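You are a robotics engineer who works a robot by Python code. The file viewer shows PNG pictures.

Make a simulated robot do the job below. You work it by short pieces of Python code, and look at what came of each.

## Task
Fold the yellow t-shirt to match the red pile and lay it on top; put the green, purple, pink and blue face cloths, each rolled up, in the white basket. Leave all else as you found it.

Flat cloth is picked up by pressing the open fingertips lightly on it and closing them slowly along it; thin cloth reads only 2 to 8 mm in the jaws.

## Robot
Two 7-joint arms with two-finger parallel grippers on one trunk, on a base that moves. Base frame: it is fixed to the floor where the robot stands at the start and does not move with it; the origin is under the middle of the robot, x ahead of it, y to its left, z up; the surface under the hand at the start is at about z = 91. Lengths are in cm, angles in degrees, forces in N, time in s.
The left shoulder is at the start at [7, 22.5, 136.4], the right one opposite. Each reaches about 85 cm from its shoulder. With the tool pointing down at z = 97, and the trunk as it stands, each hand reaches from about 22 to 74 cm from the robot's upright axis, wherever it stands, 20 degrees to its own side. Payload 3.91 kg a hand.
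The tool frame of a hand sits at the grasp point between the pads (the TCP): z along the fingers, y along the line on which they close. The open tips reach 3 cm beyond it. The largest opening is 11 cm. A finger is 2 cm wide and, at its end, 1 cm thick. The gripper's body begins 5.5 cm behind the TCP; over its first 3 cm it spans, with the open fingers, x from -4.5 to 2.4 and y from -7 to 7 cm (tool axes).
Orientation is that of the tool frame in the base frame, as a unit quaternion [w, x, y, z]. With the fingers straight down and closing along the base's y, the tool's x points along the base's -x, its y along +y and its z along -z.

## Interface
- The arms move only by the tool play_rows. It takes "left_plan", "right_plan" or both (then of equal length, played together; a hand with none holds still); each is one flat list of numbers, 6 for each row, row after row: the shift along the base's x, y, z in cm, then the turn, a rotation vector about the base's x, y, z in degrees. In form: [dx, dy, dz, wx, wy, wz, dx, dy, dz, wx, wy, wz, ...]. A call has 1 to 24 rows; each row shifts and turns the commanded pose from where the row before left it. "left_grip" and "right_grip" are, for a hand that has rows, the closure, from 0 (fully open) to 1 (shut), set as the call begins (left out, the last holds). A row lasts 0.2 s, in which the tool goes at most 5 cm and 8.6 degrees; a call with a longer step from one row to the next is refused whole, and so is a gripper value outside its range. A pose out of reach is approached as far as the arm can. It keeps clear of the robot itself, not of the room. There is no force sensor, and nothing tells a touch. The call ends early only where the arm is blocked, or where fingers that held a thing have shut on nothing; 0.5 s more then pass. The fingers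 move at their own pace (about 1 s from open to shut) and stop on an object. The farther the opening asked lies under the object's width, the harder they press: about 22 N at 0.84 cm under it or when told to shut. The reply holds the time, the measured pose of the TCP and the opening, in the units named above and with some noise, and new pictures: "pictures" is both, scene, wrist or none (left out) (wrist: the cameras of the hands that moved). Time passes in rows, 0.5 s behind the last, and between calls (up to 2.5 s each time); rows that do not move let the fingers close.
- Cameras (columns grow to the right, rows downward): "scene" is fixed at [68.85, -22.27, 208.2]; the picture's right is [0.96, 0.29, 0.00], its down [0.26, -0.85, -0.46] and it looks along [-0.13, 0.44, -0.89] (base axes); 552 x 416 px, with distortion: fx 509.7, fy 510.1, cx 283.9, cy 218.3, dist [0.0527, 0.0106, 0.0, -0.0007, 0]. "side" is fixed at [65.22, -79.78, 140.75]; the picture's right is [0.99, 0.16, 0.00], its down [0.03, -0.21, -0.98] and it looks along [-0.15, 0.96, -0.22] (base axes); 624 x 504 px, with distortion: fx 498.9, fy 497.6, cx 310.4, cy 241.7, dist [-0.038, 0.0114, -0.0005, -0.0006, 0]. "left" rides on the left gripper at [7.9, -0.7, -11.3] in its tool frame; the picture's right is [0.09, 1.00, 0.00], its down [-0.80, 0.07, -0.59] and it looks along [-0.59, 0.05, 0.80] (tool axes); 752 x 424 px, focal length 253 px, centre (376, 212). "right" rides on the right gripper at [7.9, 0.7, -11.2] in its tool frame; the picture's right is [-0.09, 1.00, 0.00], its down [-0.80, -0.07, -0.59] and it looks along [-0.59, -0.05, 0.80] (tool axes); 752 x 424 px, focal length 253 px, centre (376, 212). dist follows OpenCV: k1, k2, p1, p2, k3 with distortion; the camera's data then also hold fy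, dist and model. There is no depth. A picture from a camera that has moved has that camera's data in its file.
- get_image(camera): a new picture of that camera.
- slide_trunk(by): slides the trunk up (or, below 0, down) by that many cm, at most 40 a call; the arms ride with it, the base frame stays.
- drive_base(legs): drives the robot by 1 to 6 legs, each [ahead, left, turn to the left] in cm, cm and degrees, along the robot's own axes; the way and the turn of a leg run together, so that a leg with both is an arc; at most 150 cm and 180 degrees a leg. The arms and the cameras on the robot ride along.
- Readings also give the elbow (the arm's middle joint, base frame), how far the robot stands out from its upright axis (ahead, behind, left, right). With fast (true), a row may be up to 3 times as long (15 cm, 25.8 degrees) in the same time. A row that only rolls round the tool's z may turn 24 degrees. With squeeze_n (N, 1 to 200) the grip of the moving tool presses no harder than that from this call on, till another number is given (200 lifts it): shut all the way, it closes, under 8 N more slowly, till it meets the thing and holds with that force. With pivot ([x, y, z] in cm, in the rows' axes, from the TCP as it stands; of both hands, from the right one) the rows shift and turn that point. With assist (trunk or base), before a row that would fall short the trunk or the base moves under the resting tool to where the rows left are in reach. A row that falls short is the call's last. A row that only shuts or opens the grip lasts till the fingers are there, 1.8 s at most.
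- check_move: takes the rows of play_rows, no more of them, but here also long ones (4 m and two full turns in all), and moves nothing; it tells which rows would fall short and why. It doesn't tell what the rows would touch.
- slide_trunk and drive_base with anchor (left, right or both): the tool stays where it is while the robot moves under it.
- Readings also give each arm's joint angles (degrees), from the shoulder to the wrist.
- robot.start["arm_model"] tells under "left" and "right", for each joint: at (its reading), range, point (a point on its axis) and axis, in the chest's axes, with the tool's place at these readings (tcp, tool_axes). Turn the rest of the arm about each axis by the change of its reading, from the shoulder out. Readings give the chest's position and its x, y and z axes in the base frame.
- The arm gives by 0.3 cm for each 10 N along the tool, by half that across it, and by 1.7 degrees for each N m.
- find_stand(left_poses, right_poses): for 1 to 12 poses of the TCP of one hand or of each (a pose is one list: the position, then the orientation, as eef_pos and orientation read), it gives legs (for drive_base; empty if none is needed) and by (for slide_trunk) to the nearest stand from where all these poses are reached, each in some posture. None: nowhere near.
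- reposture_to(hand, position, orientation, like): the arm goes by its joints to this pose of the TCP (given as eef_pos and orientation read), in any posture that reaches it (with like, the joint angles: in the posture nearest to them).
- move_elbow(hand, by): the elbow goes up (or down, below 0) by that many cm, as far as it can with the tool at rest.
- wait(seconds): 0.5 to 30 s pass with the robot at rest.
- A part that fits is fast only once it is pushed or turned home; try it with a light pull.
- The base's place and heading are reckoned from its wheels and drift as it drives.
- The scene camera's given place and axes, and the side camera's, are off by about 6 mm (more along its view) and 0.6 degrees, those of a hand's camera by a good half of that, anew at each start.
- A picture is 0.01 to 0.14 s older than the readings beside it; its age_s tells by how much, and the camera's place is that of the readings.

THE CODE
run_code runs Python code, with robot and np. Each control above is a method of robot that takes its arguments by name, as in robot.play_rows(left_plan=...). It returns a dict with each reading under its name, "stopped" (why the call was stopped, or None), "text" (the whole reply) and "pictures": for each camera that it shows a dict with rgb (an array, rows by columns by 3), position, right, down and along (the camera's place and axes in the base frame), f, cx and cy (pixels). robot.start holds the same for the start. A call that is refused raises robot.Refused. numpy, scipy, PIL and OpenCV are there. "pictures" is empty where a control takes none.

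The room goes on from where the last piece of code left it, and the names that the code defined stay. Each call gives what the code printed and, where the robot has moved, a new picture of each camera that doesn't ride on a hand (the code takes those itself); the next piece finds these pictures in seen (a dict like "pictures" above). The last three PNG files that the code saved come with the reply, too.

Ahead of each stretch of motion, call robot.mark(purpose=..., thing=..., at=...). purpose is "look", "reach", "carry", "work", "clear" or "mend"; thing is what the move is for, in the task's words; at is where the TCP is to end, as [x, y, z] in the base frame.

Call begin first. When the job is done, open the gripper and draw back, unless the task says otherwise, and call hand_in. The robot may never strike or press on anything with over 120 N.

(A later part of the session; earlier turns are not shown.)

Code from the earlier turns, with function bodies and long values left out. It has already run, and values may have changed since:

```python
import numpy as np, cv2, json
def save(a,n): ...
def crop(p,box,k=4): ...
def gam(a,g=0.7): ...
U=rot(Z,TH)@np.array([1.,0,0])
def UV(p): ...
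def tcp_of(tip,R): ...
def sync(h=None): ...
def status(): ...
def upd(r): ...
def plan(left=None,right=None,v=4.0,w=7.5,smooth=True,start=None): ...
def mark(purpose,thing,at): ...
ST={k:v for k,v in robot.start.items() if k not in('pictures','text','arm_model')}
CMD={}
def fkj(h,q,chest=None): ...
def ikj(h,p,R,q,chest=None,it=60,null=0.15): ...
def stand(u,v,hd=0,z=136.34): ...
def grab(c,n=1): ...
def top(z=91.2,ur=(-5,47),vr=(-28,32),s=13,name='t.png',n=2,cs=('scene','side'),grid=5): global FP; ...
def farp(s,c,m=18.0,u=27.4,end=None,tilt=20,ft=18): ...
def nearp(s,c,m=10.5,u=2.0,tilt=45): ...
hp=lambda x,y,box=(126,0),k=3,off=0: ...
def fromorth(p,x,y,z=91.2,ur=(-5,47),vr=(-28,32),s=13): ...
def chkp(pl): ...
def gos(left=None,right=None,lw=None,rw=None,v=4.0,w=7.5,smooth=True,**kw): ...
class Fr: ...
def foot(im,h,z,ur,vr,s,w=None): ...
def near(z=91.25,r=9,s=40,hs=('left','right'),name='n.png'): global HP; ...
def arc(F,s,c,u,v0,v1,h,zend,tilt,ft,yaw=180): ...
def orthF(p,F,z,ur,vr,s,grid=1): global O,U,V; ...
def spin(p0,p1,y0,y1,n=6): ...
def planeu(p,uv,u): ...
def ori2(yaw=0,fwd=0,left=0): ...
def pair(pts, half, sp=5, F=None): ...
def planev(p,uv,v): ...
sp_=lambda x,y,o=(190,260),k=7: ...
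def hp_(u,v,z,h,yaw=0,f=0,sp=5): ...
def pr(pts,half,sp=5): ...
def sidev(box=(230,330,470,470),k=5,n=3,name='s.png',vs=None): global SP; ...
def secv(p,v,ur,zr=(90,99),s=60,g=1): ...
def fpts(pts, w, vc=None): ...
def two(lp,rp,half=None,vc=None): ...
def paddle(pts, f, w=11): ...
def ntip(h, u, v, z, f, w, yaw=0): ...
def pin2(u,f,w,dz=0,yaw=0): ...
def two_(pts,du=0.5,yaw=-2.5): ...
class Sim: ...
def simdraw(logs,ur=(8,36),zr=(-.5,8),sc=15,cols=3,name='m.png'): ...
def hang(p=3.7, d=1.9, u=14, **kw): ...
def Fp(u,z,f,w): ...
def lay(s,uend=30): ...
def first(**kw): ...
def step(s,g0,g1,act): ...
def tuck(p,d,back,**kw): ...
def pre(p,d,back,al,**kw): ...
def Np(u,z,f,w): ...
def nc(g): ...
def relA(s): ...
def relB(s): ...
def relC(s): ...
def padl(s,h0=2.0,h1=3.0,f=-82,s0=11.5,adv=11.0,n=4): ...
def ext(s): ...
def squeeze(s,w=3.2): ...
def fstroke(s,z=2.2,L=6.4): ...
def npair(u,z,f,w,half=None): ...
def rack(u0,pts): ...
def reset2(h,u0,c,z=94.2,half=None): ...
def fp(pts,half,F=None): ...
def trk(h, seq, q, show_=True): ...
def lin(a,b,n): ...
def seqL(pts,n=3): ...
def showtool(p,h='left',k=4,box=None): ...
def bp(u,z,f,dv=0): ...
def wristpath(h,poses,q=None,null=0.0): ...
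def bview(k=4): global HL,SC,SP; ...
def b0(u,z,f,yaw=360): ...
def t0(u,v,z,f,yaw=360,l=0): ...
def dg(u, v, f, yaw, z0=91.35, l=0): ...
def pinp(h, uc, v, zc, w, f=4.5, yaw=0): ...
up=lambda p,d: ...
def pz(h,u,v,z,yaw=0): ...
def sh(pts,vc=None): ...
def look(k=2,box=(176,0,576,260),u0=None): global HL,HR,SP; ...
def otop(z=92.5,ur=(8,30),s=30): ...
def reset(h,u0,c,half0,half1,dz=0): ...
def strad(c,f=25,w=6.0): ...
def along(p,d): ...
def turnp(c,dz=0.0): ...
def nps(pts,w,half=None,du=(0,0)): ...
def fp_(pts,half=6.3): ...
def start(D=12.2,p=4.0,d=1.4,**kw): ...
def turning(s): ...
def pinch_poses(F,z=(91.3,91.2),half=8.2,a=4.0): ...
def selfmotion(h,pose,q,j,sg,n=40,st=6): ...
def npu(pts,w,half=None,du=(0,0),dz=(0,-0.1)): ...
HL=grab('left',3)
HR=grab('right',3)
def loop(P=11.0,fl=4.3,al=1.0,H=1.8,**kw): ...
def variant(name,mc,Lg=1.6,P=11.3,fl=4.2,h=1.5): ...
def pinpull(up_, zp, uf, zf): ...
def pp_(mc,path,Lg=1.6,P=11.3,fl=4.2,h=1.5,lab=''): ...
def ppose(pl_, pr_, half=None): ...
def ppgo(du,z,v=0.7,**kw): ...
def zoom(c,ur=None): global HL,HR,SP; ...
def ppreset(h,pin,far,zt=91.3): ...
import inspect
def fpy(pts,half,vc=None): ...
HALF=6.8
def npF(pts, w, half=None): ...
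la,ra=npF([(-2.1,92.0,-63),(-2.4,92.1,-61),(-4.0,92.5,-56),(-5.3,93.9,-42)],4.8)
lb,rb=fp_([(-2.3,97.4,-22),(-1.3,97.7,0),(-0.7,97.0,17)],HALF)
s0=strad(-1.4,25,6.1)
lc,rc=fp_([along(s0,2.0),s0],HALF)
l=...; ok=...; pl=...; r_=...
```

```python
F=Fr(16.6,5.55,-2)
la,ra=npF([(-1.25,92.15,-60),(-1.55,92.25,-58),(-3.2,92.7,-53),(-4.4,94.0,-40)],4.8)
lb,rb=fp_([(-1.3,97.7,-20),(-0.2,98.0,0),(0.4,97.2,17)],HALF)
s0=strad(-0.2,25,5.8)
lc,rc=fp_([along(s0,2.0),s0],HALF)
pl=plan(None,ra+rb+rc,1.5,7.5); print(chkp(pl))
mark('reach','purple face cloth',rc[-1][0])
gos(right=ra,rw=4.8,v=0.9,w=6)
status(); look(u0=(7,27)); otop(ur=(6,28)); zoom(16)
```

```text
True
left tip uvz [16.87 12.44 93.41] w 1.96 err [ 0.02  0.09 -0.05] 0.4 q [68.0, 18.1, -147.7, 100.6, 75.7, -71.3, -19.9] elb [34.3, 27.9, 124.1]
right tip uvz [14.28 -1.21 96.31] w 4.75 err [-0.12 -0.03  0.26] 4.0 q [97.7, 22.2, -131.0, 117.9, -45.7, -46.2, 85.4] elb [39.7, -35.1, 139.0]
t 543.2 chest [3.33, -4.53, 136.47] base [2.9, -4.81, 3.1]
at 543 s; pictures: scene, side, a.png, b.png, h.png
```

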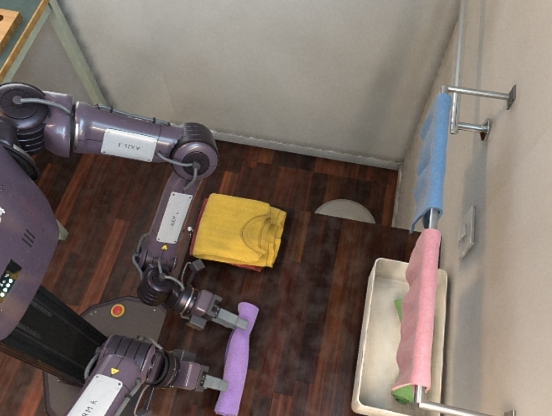

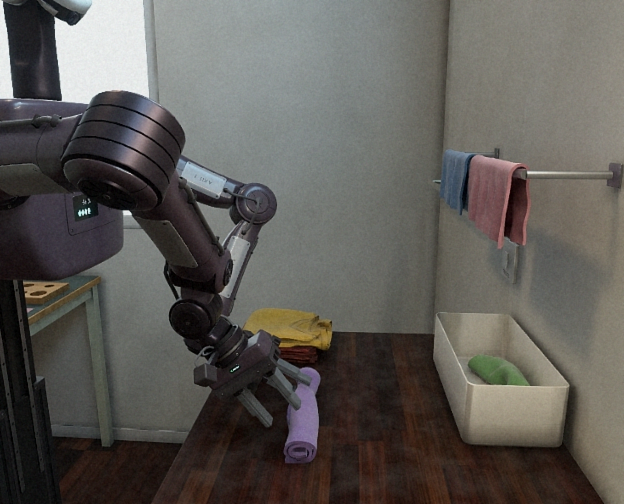

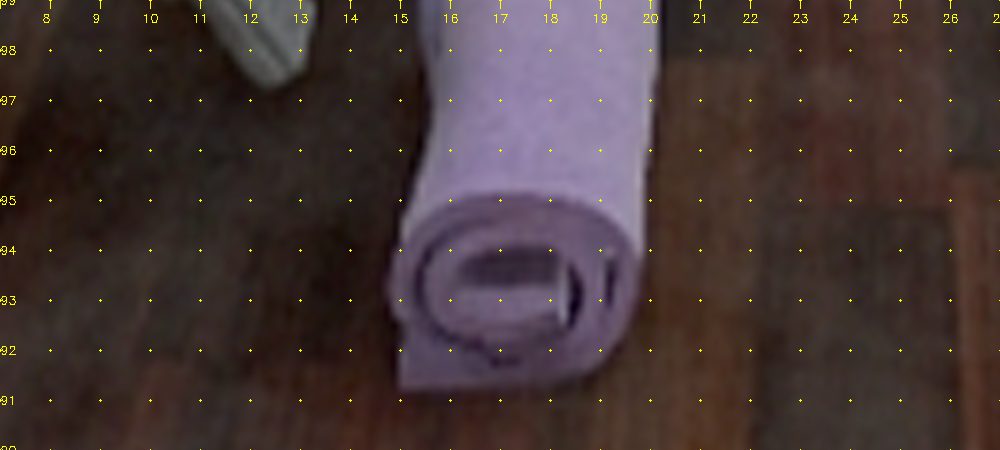

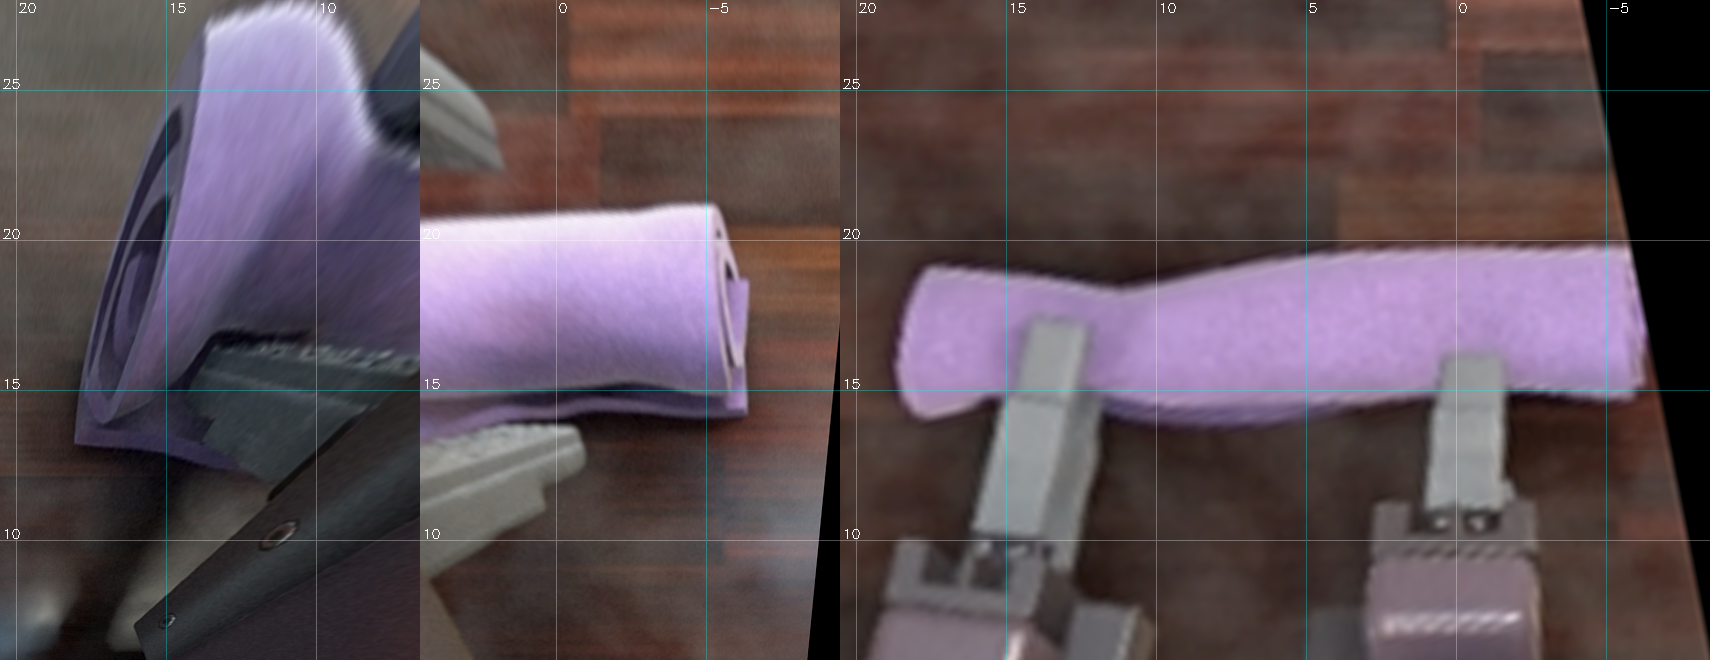

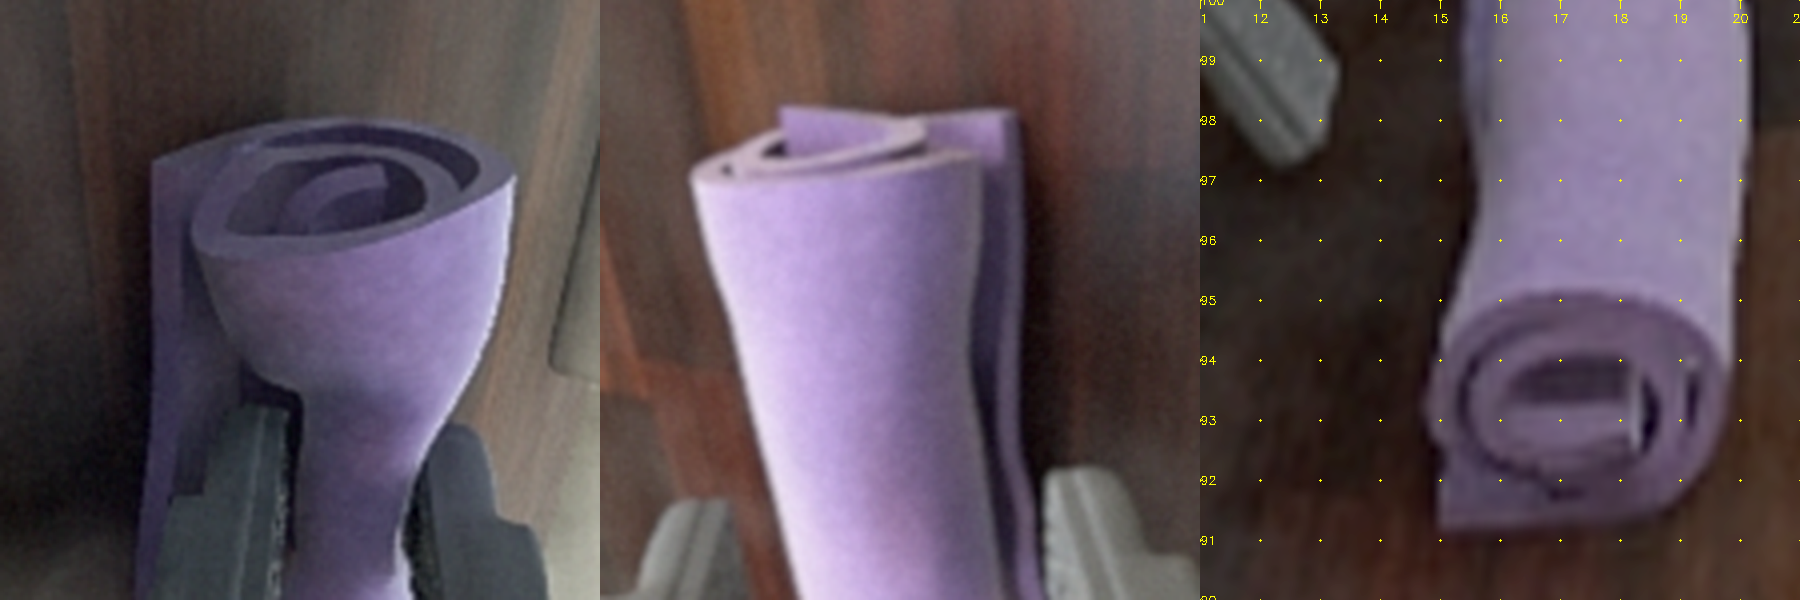

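```python
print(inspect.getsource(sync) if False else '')
keepL=CMD['left'] if isinstance(CMD,dict) else None
sync()
if keepL is not None: CMD['left']=keepL
lb,rb=fp_([(-0.6,97.9,-18),(0.7,98.0,0),(1.4,97.2,17)],HALF)
s0=strad(0.85,25,6.0)
lc,rc=fp_([along(s0,2.0),s0],HALF)
gos(right=rb+rc,rw=6.0,v=1.5,w=7.5)
look(u0=(7,27)); otop(ur=(6,28))
_,r_=fp_([(0.3,92.15,24)],HALF)
gos(right=r_,rw=2.0,v=0.25,w=5)
status(); zoom(17)
```

```text
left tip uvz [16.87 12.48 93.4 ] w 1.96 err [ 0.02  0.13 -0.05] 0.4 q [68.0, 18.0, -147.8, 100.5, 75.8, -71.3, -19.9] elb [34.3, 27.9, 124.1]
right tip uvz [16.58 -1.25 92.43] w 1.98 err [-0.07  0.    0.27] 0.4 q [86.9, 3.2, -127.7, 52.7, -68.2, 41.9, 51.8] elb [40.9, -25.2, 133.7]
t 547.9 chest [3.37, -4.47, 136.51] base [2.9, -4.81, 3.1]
at 548 s; pictures: scene, side, a.png, b.png, h.png
```

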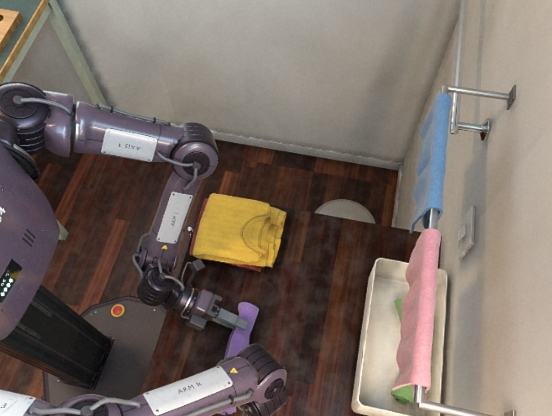

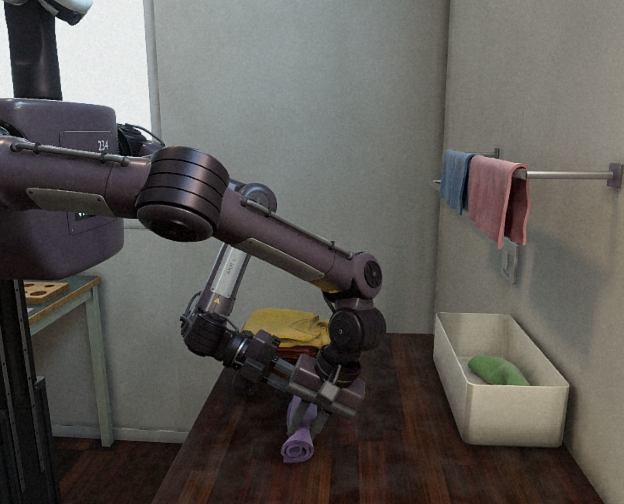

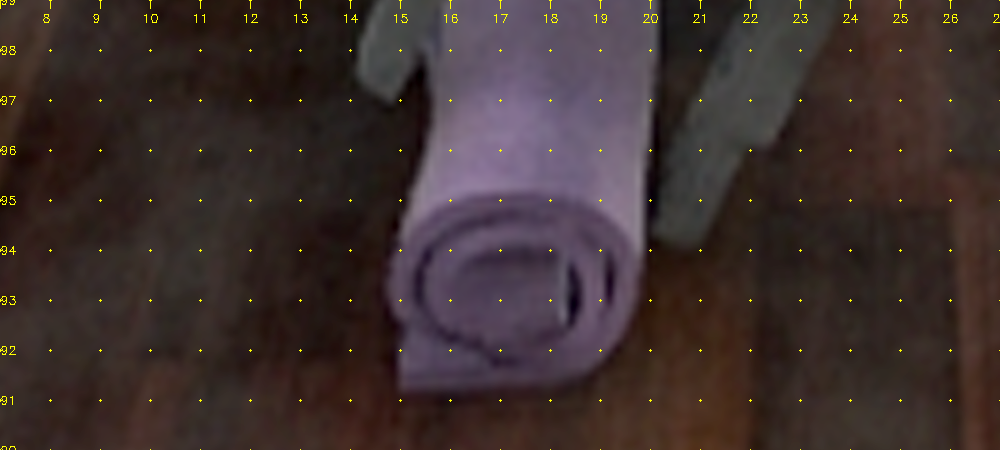

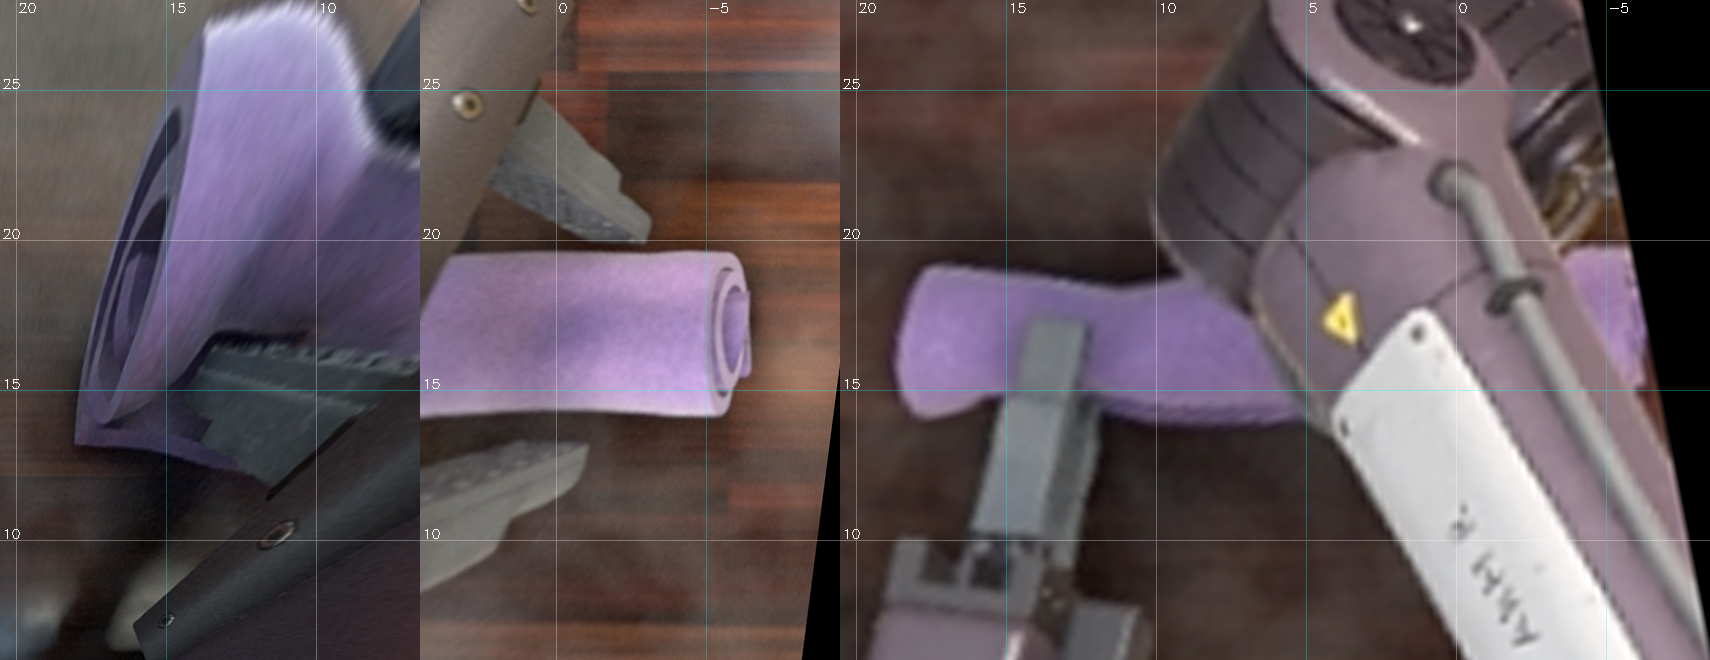

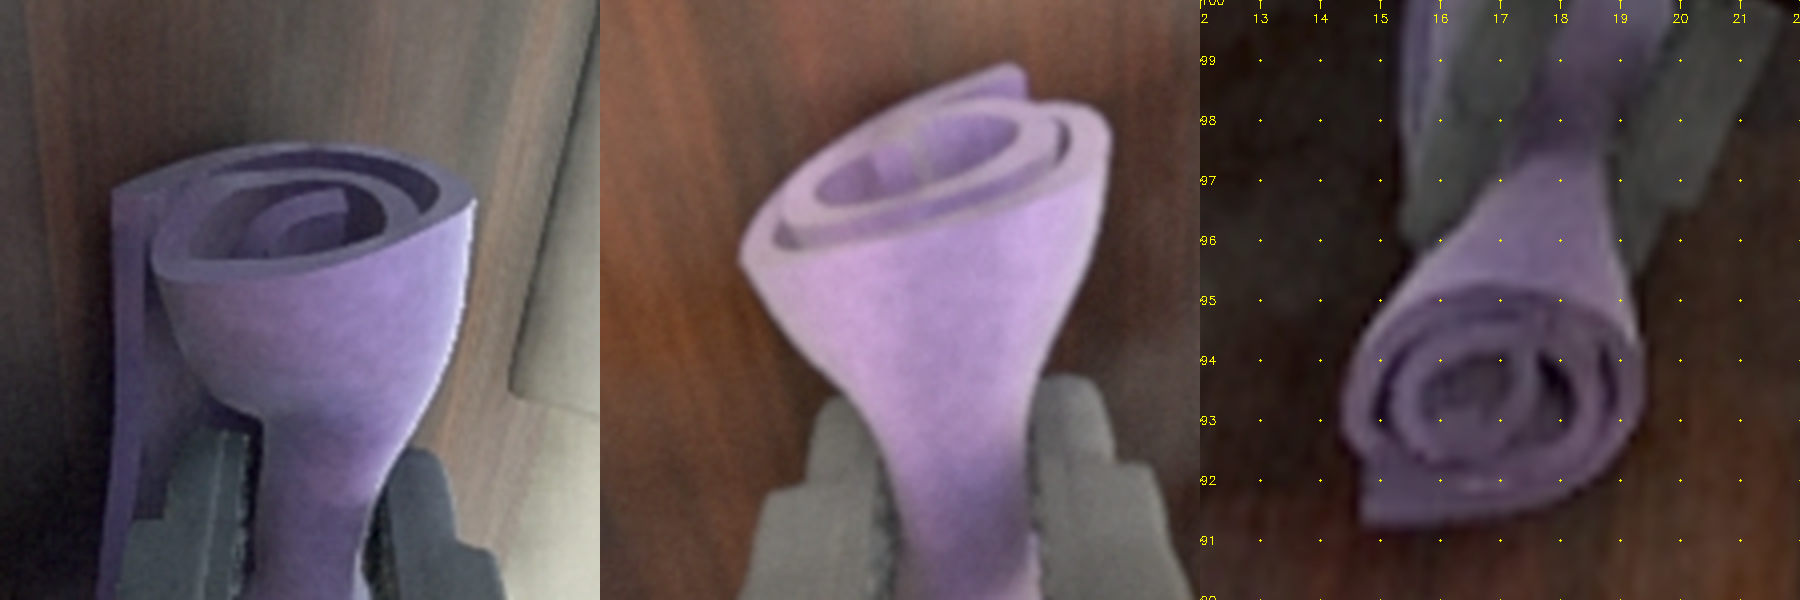

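```python
la,ra=npF([(-0.85,92.05,-64),(-1.15,92.15,-62),(-2.8,92.55,-56),(-4.1,93.9,-42)],4.8)
lb,rb=fp_([(-1.0,97.8,-20),(0.3,98.0,0),(0.9,97.2,17)],HALF)
s0=strad(0.3,25,6.0)
lc,rc=fp_([along(s0,2.0),s0],HALF)
pl=plan(la+lb+lc,None,1.5,7.5); print(chkp(pl))
mark('reach','purple face cloth',lc[-1][0])
gos(left=la,lw=4.8,v=0.9,w=6)
status(); look(u0=(7,27)); otop(ur=(6,28)); zoom(17)
```

```text
left hand would fall short: row 13, 14, 15 (row 13: joint 6 at its end (1 is at the shoulder); short by 0.8 cm and 7.0 degrees; another posture of the arm reaches the last pose; with assist the robot looks for a place from which the rows are in reach)
False
left tip uvz [15.26 12.42 96.14] w 4.77 err [-0.01  0.02 -0.04] 0.6 q [36.4, 44.5, -78.6, 119.0, -8.3, -68.7, 0.0] elb [21.4, 38.6, 118.4]
right tip uvz [16.57 -1.26 92.33] w 1.98 err [-0.08 -0.01  0.17] 0.4 q [86.8, 3.1, -127.8, 52.5, -68.1, 41.9, 51.7] elb [40.9, -25.2, 133.6]
t 550.9 chest [3.36, -4.43, 136.51] base [2.9, -4.81, 3.1]
at 551 s; pictures: scene, side, a.png, b.png, h.png
```

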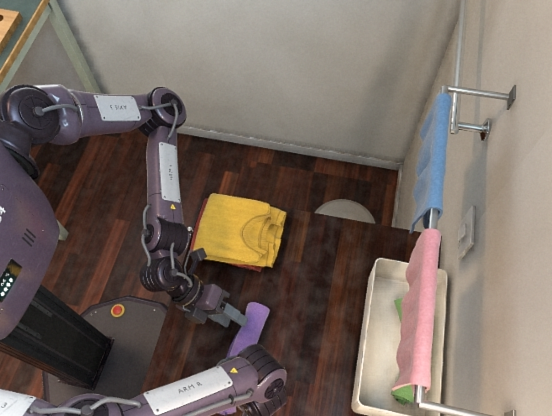

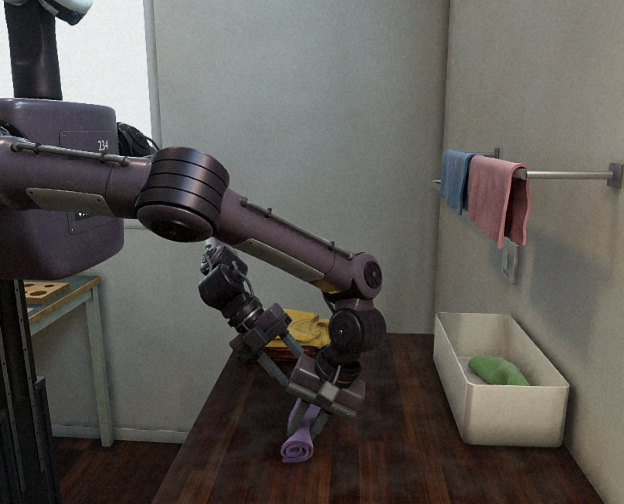

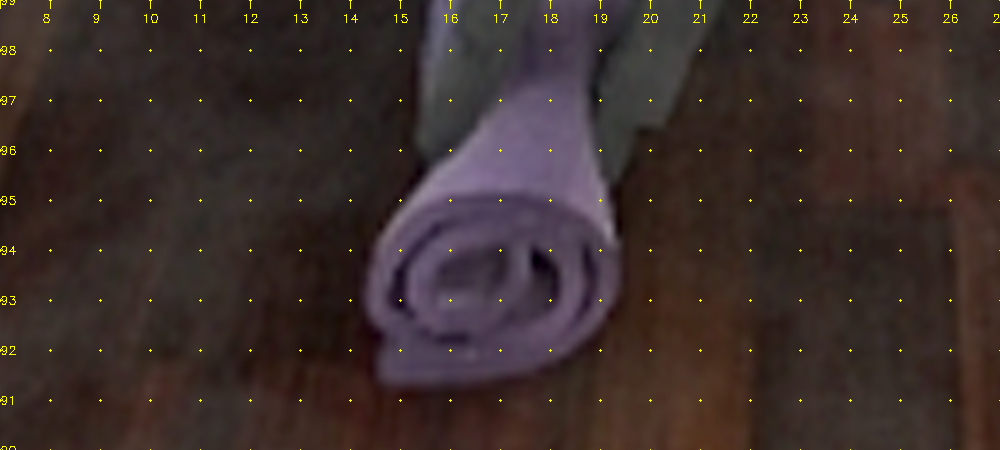

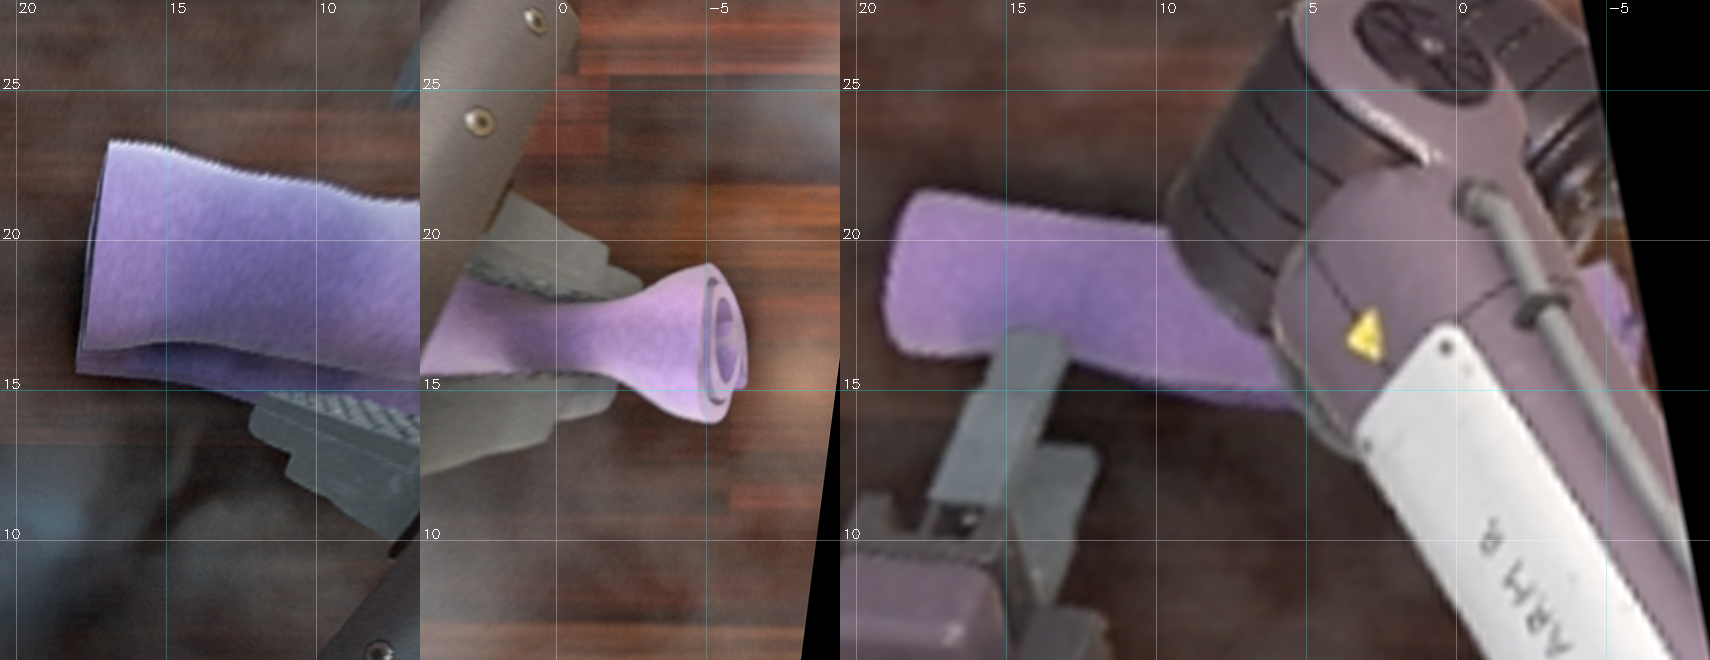

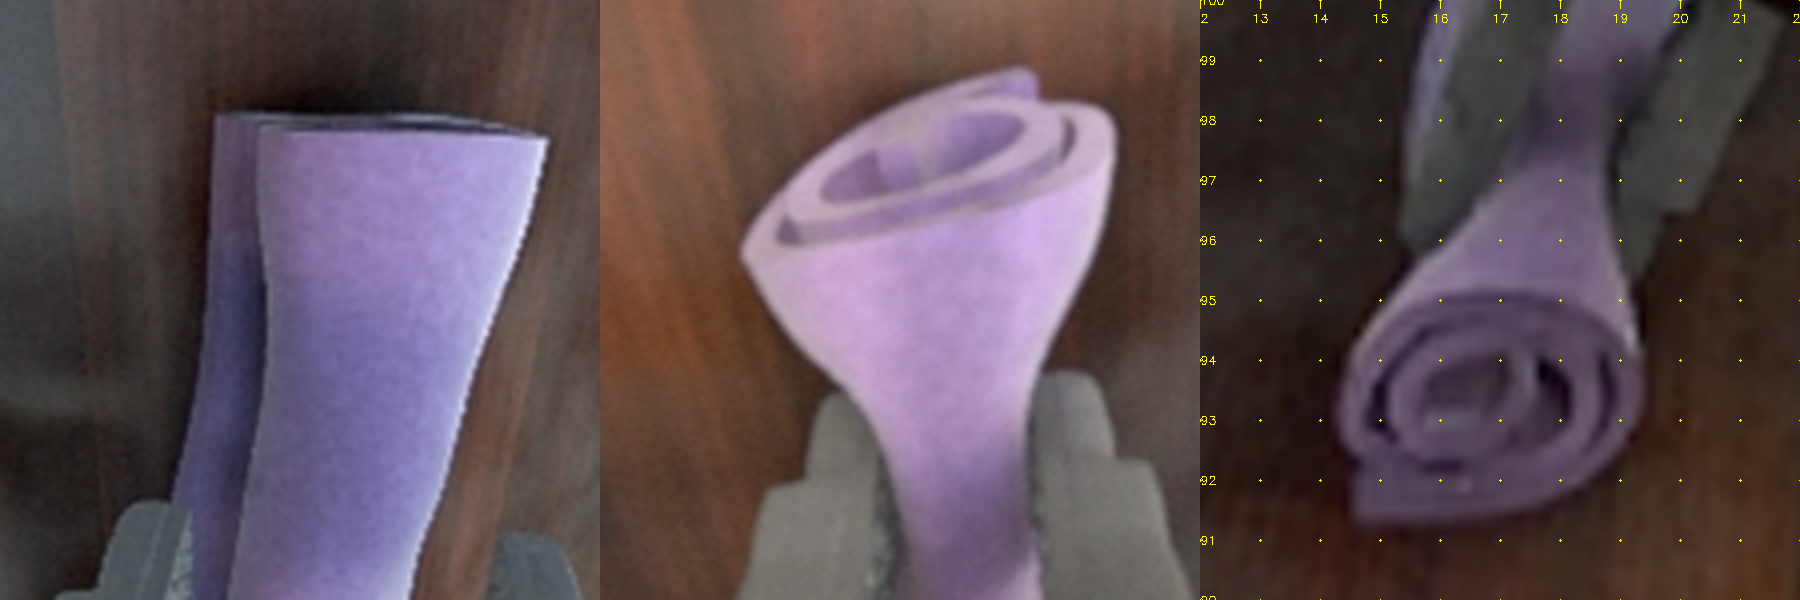

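```python
lb,rb=fp_([(0.0,97.8,-20),(1.3,98.0,0),(1.9,97.2,17)],HALF)
s0=strad(1.3,23,6.1)
lc,rc=fp_([along(s0,2.0),s0],HALF)
for v,w in ((1.5,7.5),(1.5,5),(2,8.4)):
    pl=plan(lb+lc,None,v,w); print(chkp(pl))
```

```text
True
True
True
at 551 s; pictures: scene, side
```

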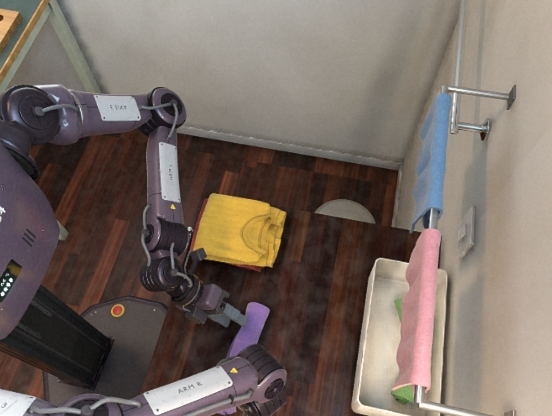

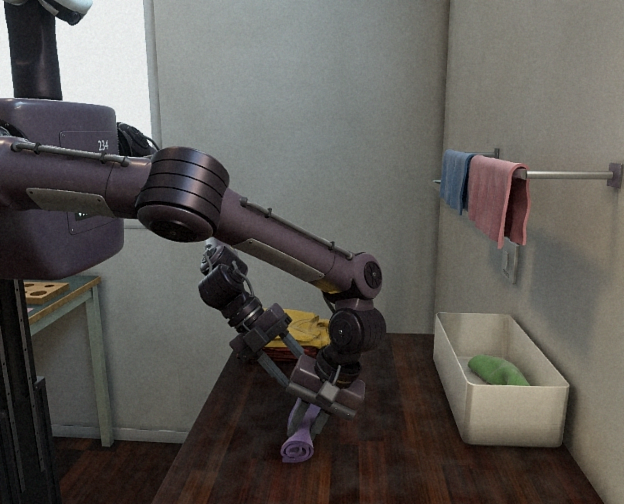

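```python
r=gos(left=lb+lc,lw=6.1,v=1.5,w=7.0)
status(); look(u0=(7,27)); otop(ur=(6,28)); zoom(17.5)
```

```text
left tip uvz [18.06 12.32 92.72] w 6.07 err [ 0.01  0.03 -0.06] 0.5 q [86.2, 1.2, -126.0, 49.0, -70.5, 40.6, 49.5] elb [38.5, 18.8, 133.3]
right tip uvz [16.59 -1.33 92.26] w 1.98 err [-0.05 -0.08  0.1 ] 0.4 q [86.9, 3.4, -127.5, 53.0, -68.1, 41.5, 51.9] elb [40.9, -25.3, 133.7]
t 555.9 chest [3.51, -4.5, 136.48] base [2.9, -4.81, 3.1]
at 556 s; pictures: scene, side, a.png, b.png, h.png
```

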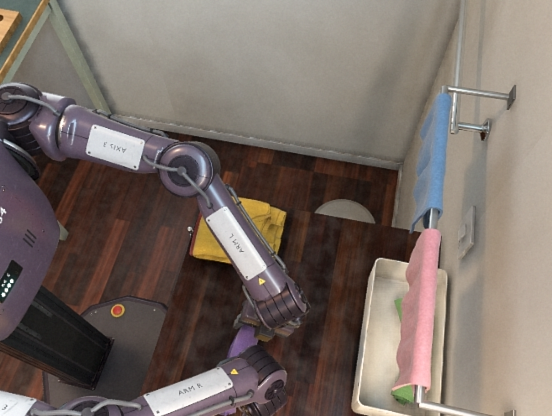

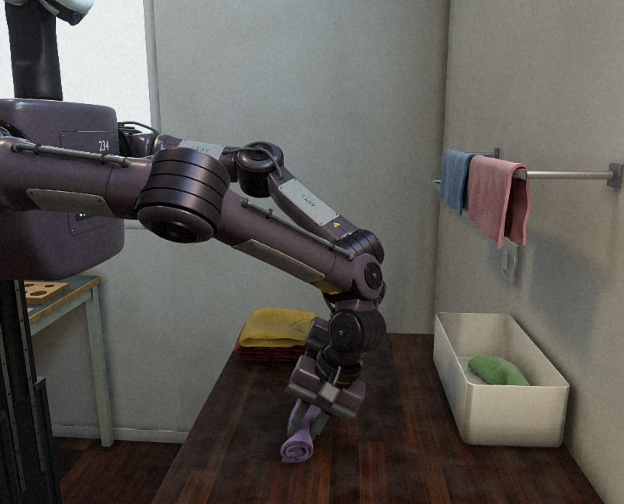

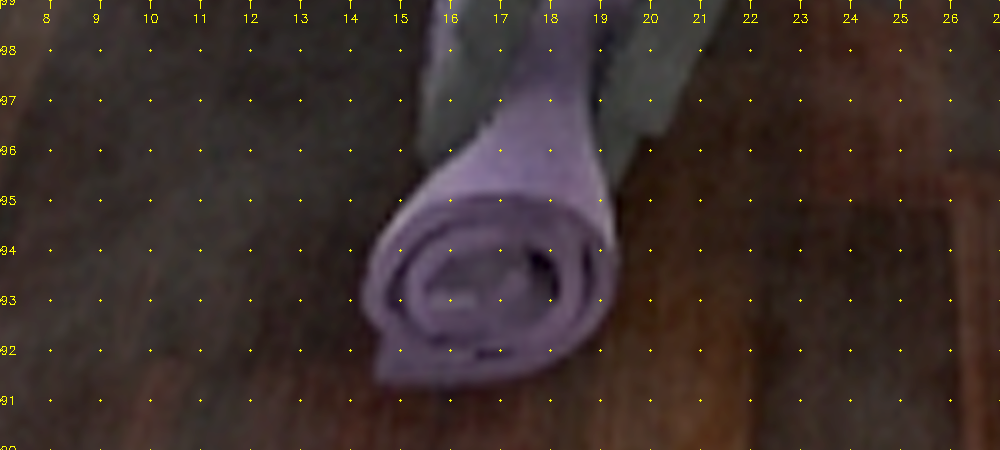

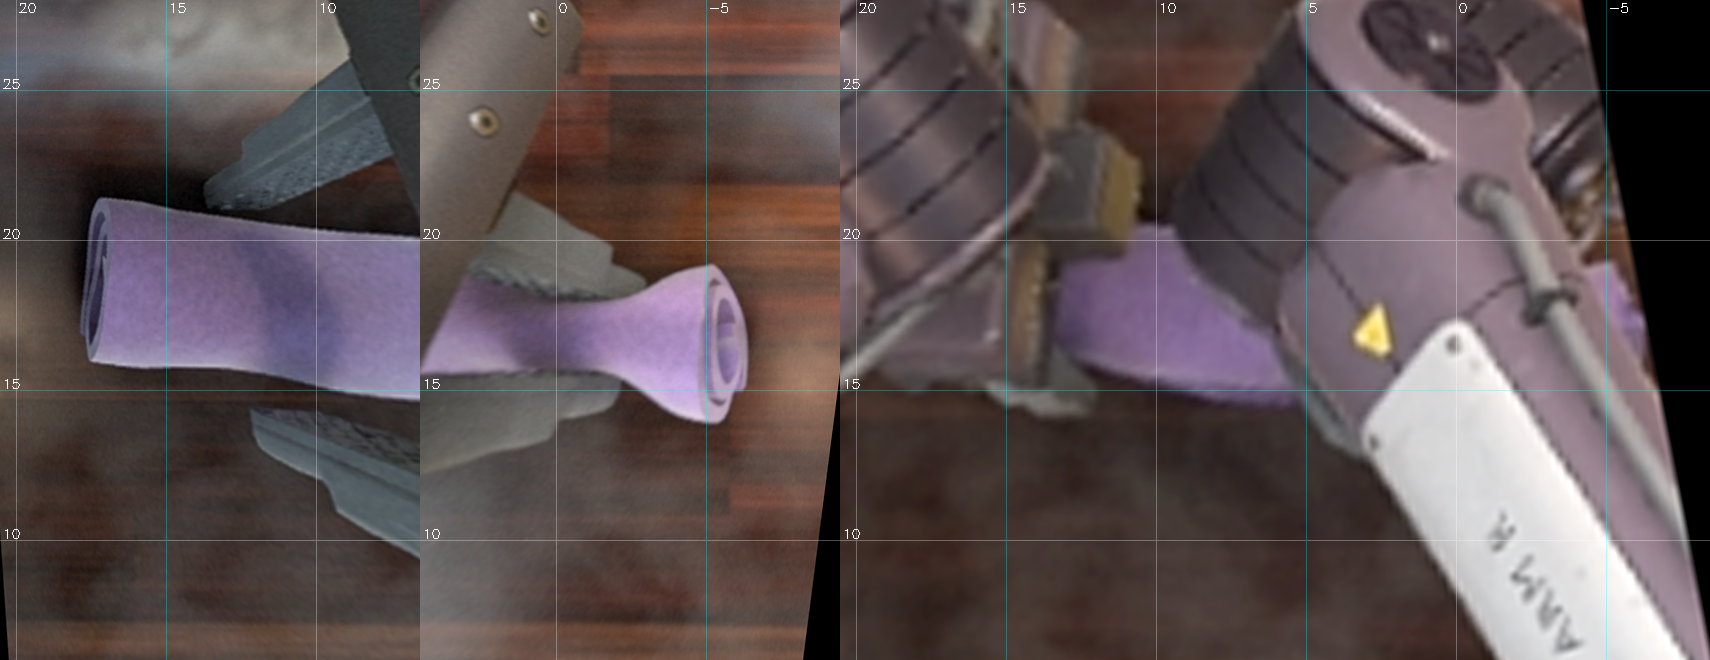

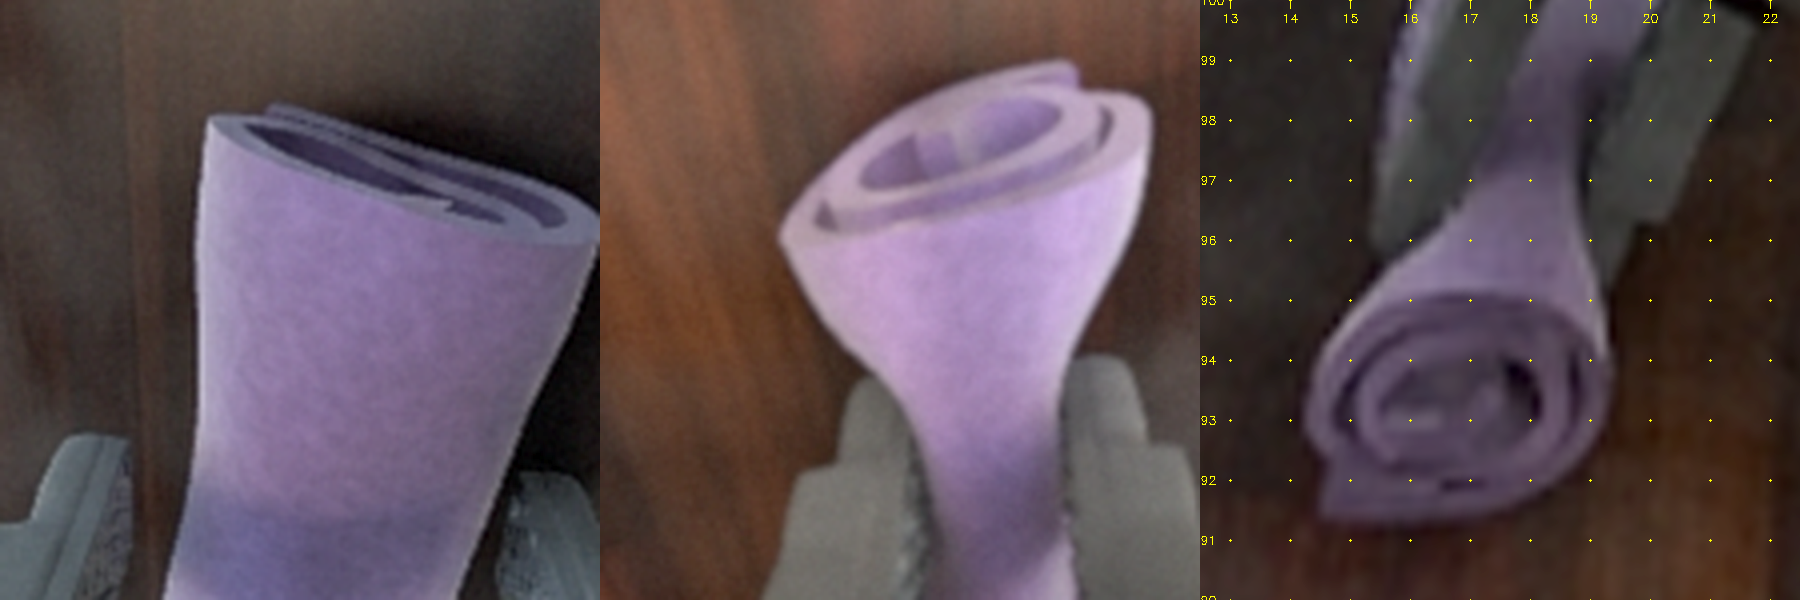

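```python
l,_=fp_([(0.65,92.15,23)],HALF)
gos(left=l,lw=2.0,v=0.25,w=5)
status(); zoom(17.3)
bview()
```

```text
left tip uvz [17.48 12.35 92.11] w 1.96 err [-0.    0.04 -0.04] 0.5 q [85.6, 2.1, -125.2, 50.5, -70.0, 39.1, 50.2] elb [38.5, 19.3, 133.0]
right tip uvz [16.59 -1.34 92.26] w 1.98 err [-0.05 -0.09  0.1 ] 0.4 q [86.9, 3.4, -127.5, 53.0, -68.1, 41.5, 51.9] elb [40.9, -25.3, 133.7]
t 557.2 chest [3.5, -4.52, 136.49] base [2.9, -4.81, 3.1]
at 557 s; pictures: scene, side, a.png, h.png
```

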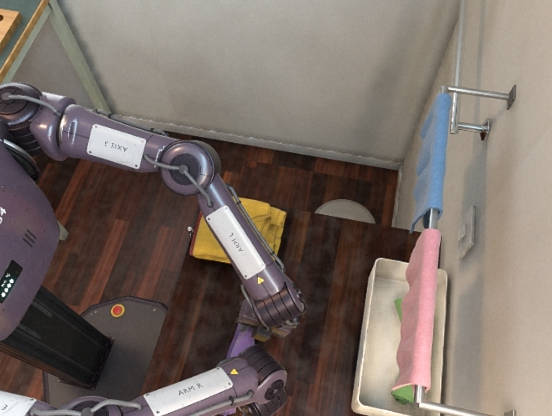

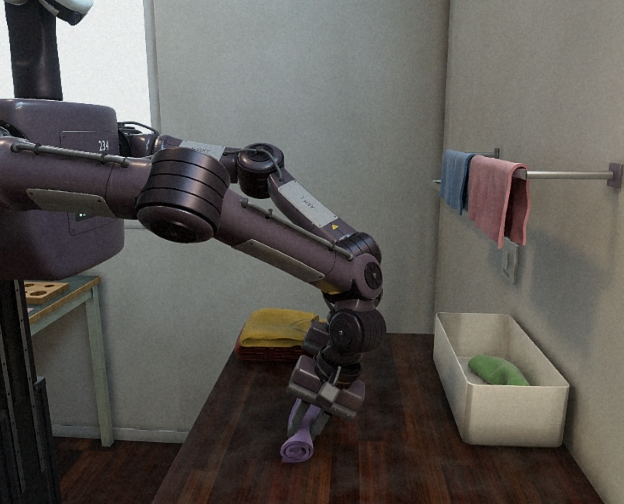

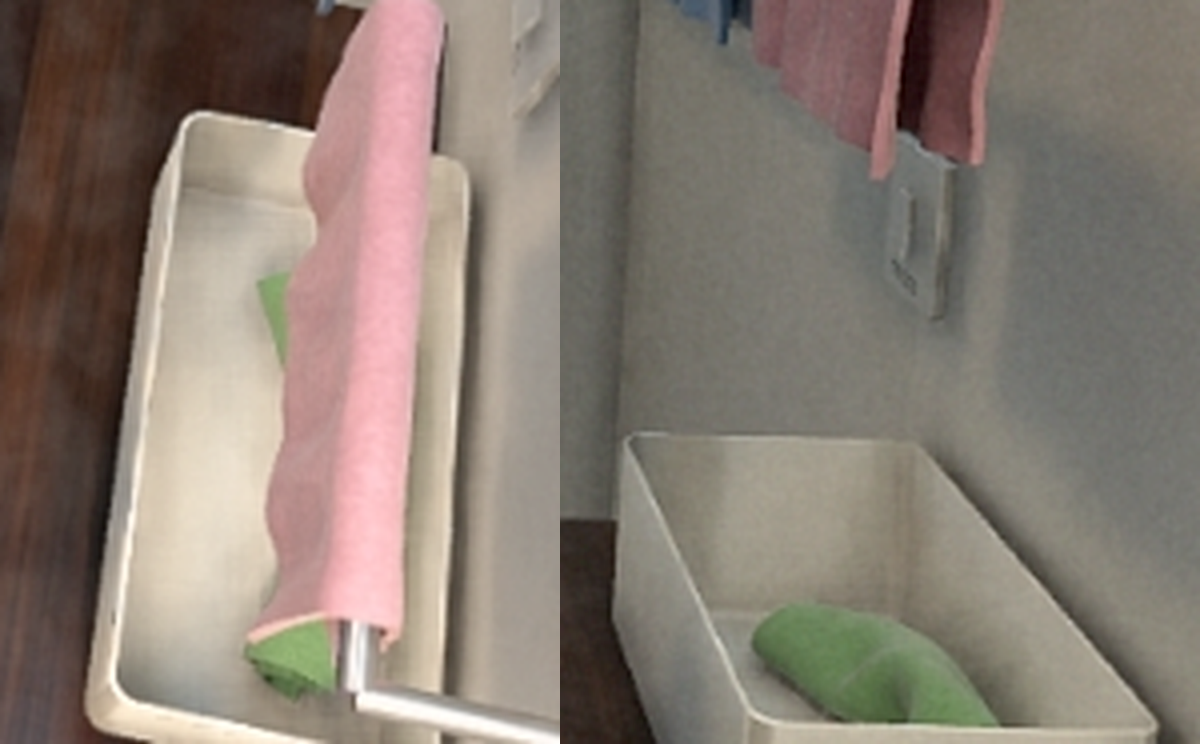

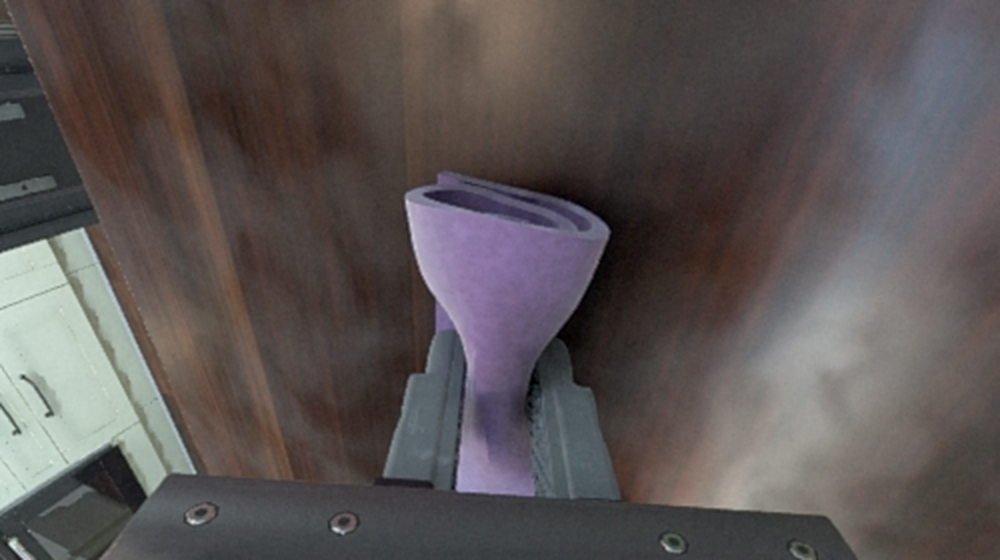

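```python
import copy
def reach(bv,z,u,zt,f,vc=16.2,half=6.8,yaw=0,bu=-31.6,hd=-1.4):
    keep=copy.deepcopy({k:ST[k] for k in('chest position','chest axes')})
    stand(bu,bv,hd,z); out=[]
    l,r_=pair([(0,0,zt,f)],half,5,Fr(u,vc,yaw))
    for h,(tip,R) in(('left',l[0]),('right',r_[0])):
        q=np.array([70,15,-110,60,-60,10,50.])
        q,e=ikj(h,tcp_of(tip,R),R,q,it=150,null=0.05); q,e=ikj(h,tcp_of(tip,R),R,q,it=60,null=0.0)
        p,Rr,pts,ax=fkj(h,q); a=ax[4]
        fu=max(UV(pts[4]+s*4*a)[0] for s in(-1,1))+3.3*np.sqrt(1-(a@U)**2)
        out.append('%s e%.2f J4 %.0f J5 %.0f J6 %.0f front %.0f'%(h[0],e,q[3],q[4],q[5],fu))
    ST.update(keep); return out
for bv in (7.1,11,16):
    for z in (136.4,127,121):
        for f in (-28,-35,-42):
            print(bv,z,f,reach(bv,z,49.4,97.5,f))
```

```text
7.1 136.4 -28 ['l e1.00 J4 3 J5 -28 J6 36 front 36', 'r e5.91 J4 21 J5 -29 J6 25 front 33']
7.1 136.4 -35 ['l e0.00 J4 15 J5 -38 J6 6 front 37', 'r e4.07 J4 3 J5 -31 J6 22 front 32']
7.1 136.4 -42 ['l e0.00 J4 35 J5 -31 J6 -14 front 35', 'r e2.65 J4 3 J5 -27 J6 14 front 31']
7.1 127 -28 ['l e0.00 J4 17 J5 -42 J6 31 front 38', 'r e4.35 J4 3 J5 -39 J6 37 front 33']
7.1 127 -35 ['l e0.00 J4 33 J5 -50 J6 -9 front 37', 'r e3.07 J4 3 J5 -37 J6 29 front 33']
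7.1 127 -42 ['l e0.00 J4 48 J5 -42 J6 -18 front 35', 'r e0.51 J4 14 J5 -33 J6 18 front 33']
7.1 121 -28 ['l e0.00 J4 19 J5 -49 J6 31 front 38', 'r e3.86 J4 7 J5 -41 J6 41 front 33']
7.1 121 -35 ['l e0.00 J4 35 J5 -56 J6 -7 front 37', 'r e2.22 J4 20 J5 -36 J6 29 front 33']
7.1 121 -42 ['l e0.00 J4 50 J5 -49 J6 -17 front 35', 'r e0.00 J4 14 J5 -38 J6 20 front 33']
11 136.4 -28 ['l e1.44 J4 3 J5 -29 J6 35 front 36', 'r e4.73 J4 20 J5 -28 J6 25 front 34']
11 136.4 -35 ['l e0.00 J4 13 J5 -33 J6 15 front 36', 'r e2.84 J4 3 J5 -29 J6 24 front 33']
11 136.4 -42 ['l e0.00 J4 32 J5 -32 J6 -16 front 35', 'r e1.33 J4 5 J5 -26 J6 15 front 32']
11 127 -28 ['l e0.00 J4 16 J5 -37 J6 35 front 38', 'r e3.13 J4 3 J5 -39 J6 38 front 34']
11 127 -35 ['l e0.00 J4 29 J5 -50 J6 -10 front 37', 'r e1.16 J4 20 J5 -32 J6 25 front 34']
11 127 -42 ['l e0.00 J4 45 J5 -43 J6 -20 front 35', 'r e0.00 J4 19 J5 -40 J6 -22 front 35']
11 121 -28 ['l e0.00 J4 18 J5 -45 J6 35 front 38', 'r e2.61 J4 10 J5 -41 J6 41 front 34']
11 121 -35 ['l e0.00 J4 31 J5 -56 J6 -8 front 38', 'r e0.44 J4 16 J5 -37 J6 31 front 34']
11 121 -42 ['l e0.00 J4 48 J5 -49 J6 -19 front 36', 'r e0.00 J4 23 J5 -48 J6 -19 front 35']
16 136.4 -28 ['l e2.32 J4 3 J5 -31 J6 33 front 35', 'r e3.52 J4 20 J5 -27 J6 26 front 35']
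16 136.4 -35 ['l e0.43 J4 4 J5 -27 J6 25 front 35', 'r e1.57 J4 3 J5 -27 J6 25 front 34']
16 136.4 -42 ['l e0.00 J4 24 J5 -31 J6 -17 front 35', 'r e0.00 J4 8 J5 -24 J6 15 front 33']
16 127 -28 ['l e0.76 J4 4 J5 -39 J6 39 front 36', 'r e1.90 J4 3 J5 -38 J6 39 front 35']
16 127 -35 ['l e0.00 J4 18 J5 -50 J6 -6 front 37', 'r e0.00 J4 15 J5 -37 J6 24 front 35']
16 127 -42 ['l e0.00 J4 40 J5 -43 J6 -21 front 36', 'r e0.00 J4 32 J5 -42 J6 -19 front 35']
16 121 -28 ['l e0.30 J4 15 J5 -41 J6 40 front 37', 'r e1.57 J4 21 J5 -37 J6 38 front 36']
16 121 -35 ['l e0.00 J4 22 J5 -56 J6 -6 front 37', 'r e0.00 J4 17 J5 -46 J6 21 front 36']
16 121 -42 ['l e0.00 J4 43 J5 -50 J6 -20 front 36', 'r e0.00 J4 35 J5 -49 J6 -18 front 36']
at 557 s; pictures: none, as the robot has not moved
```

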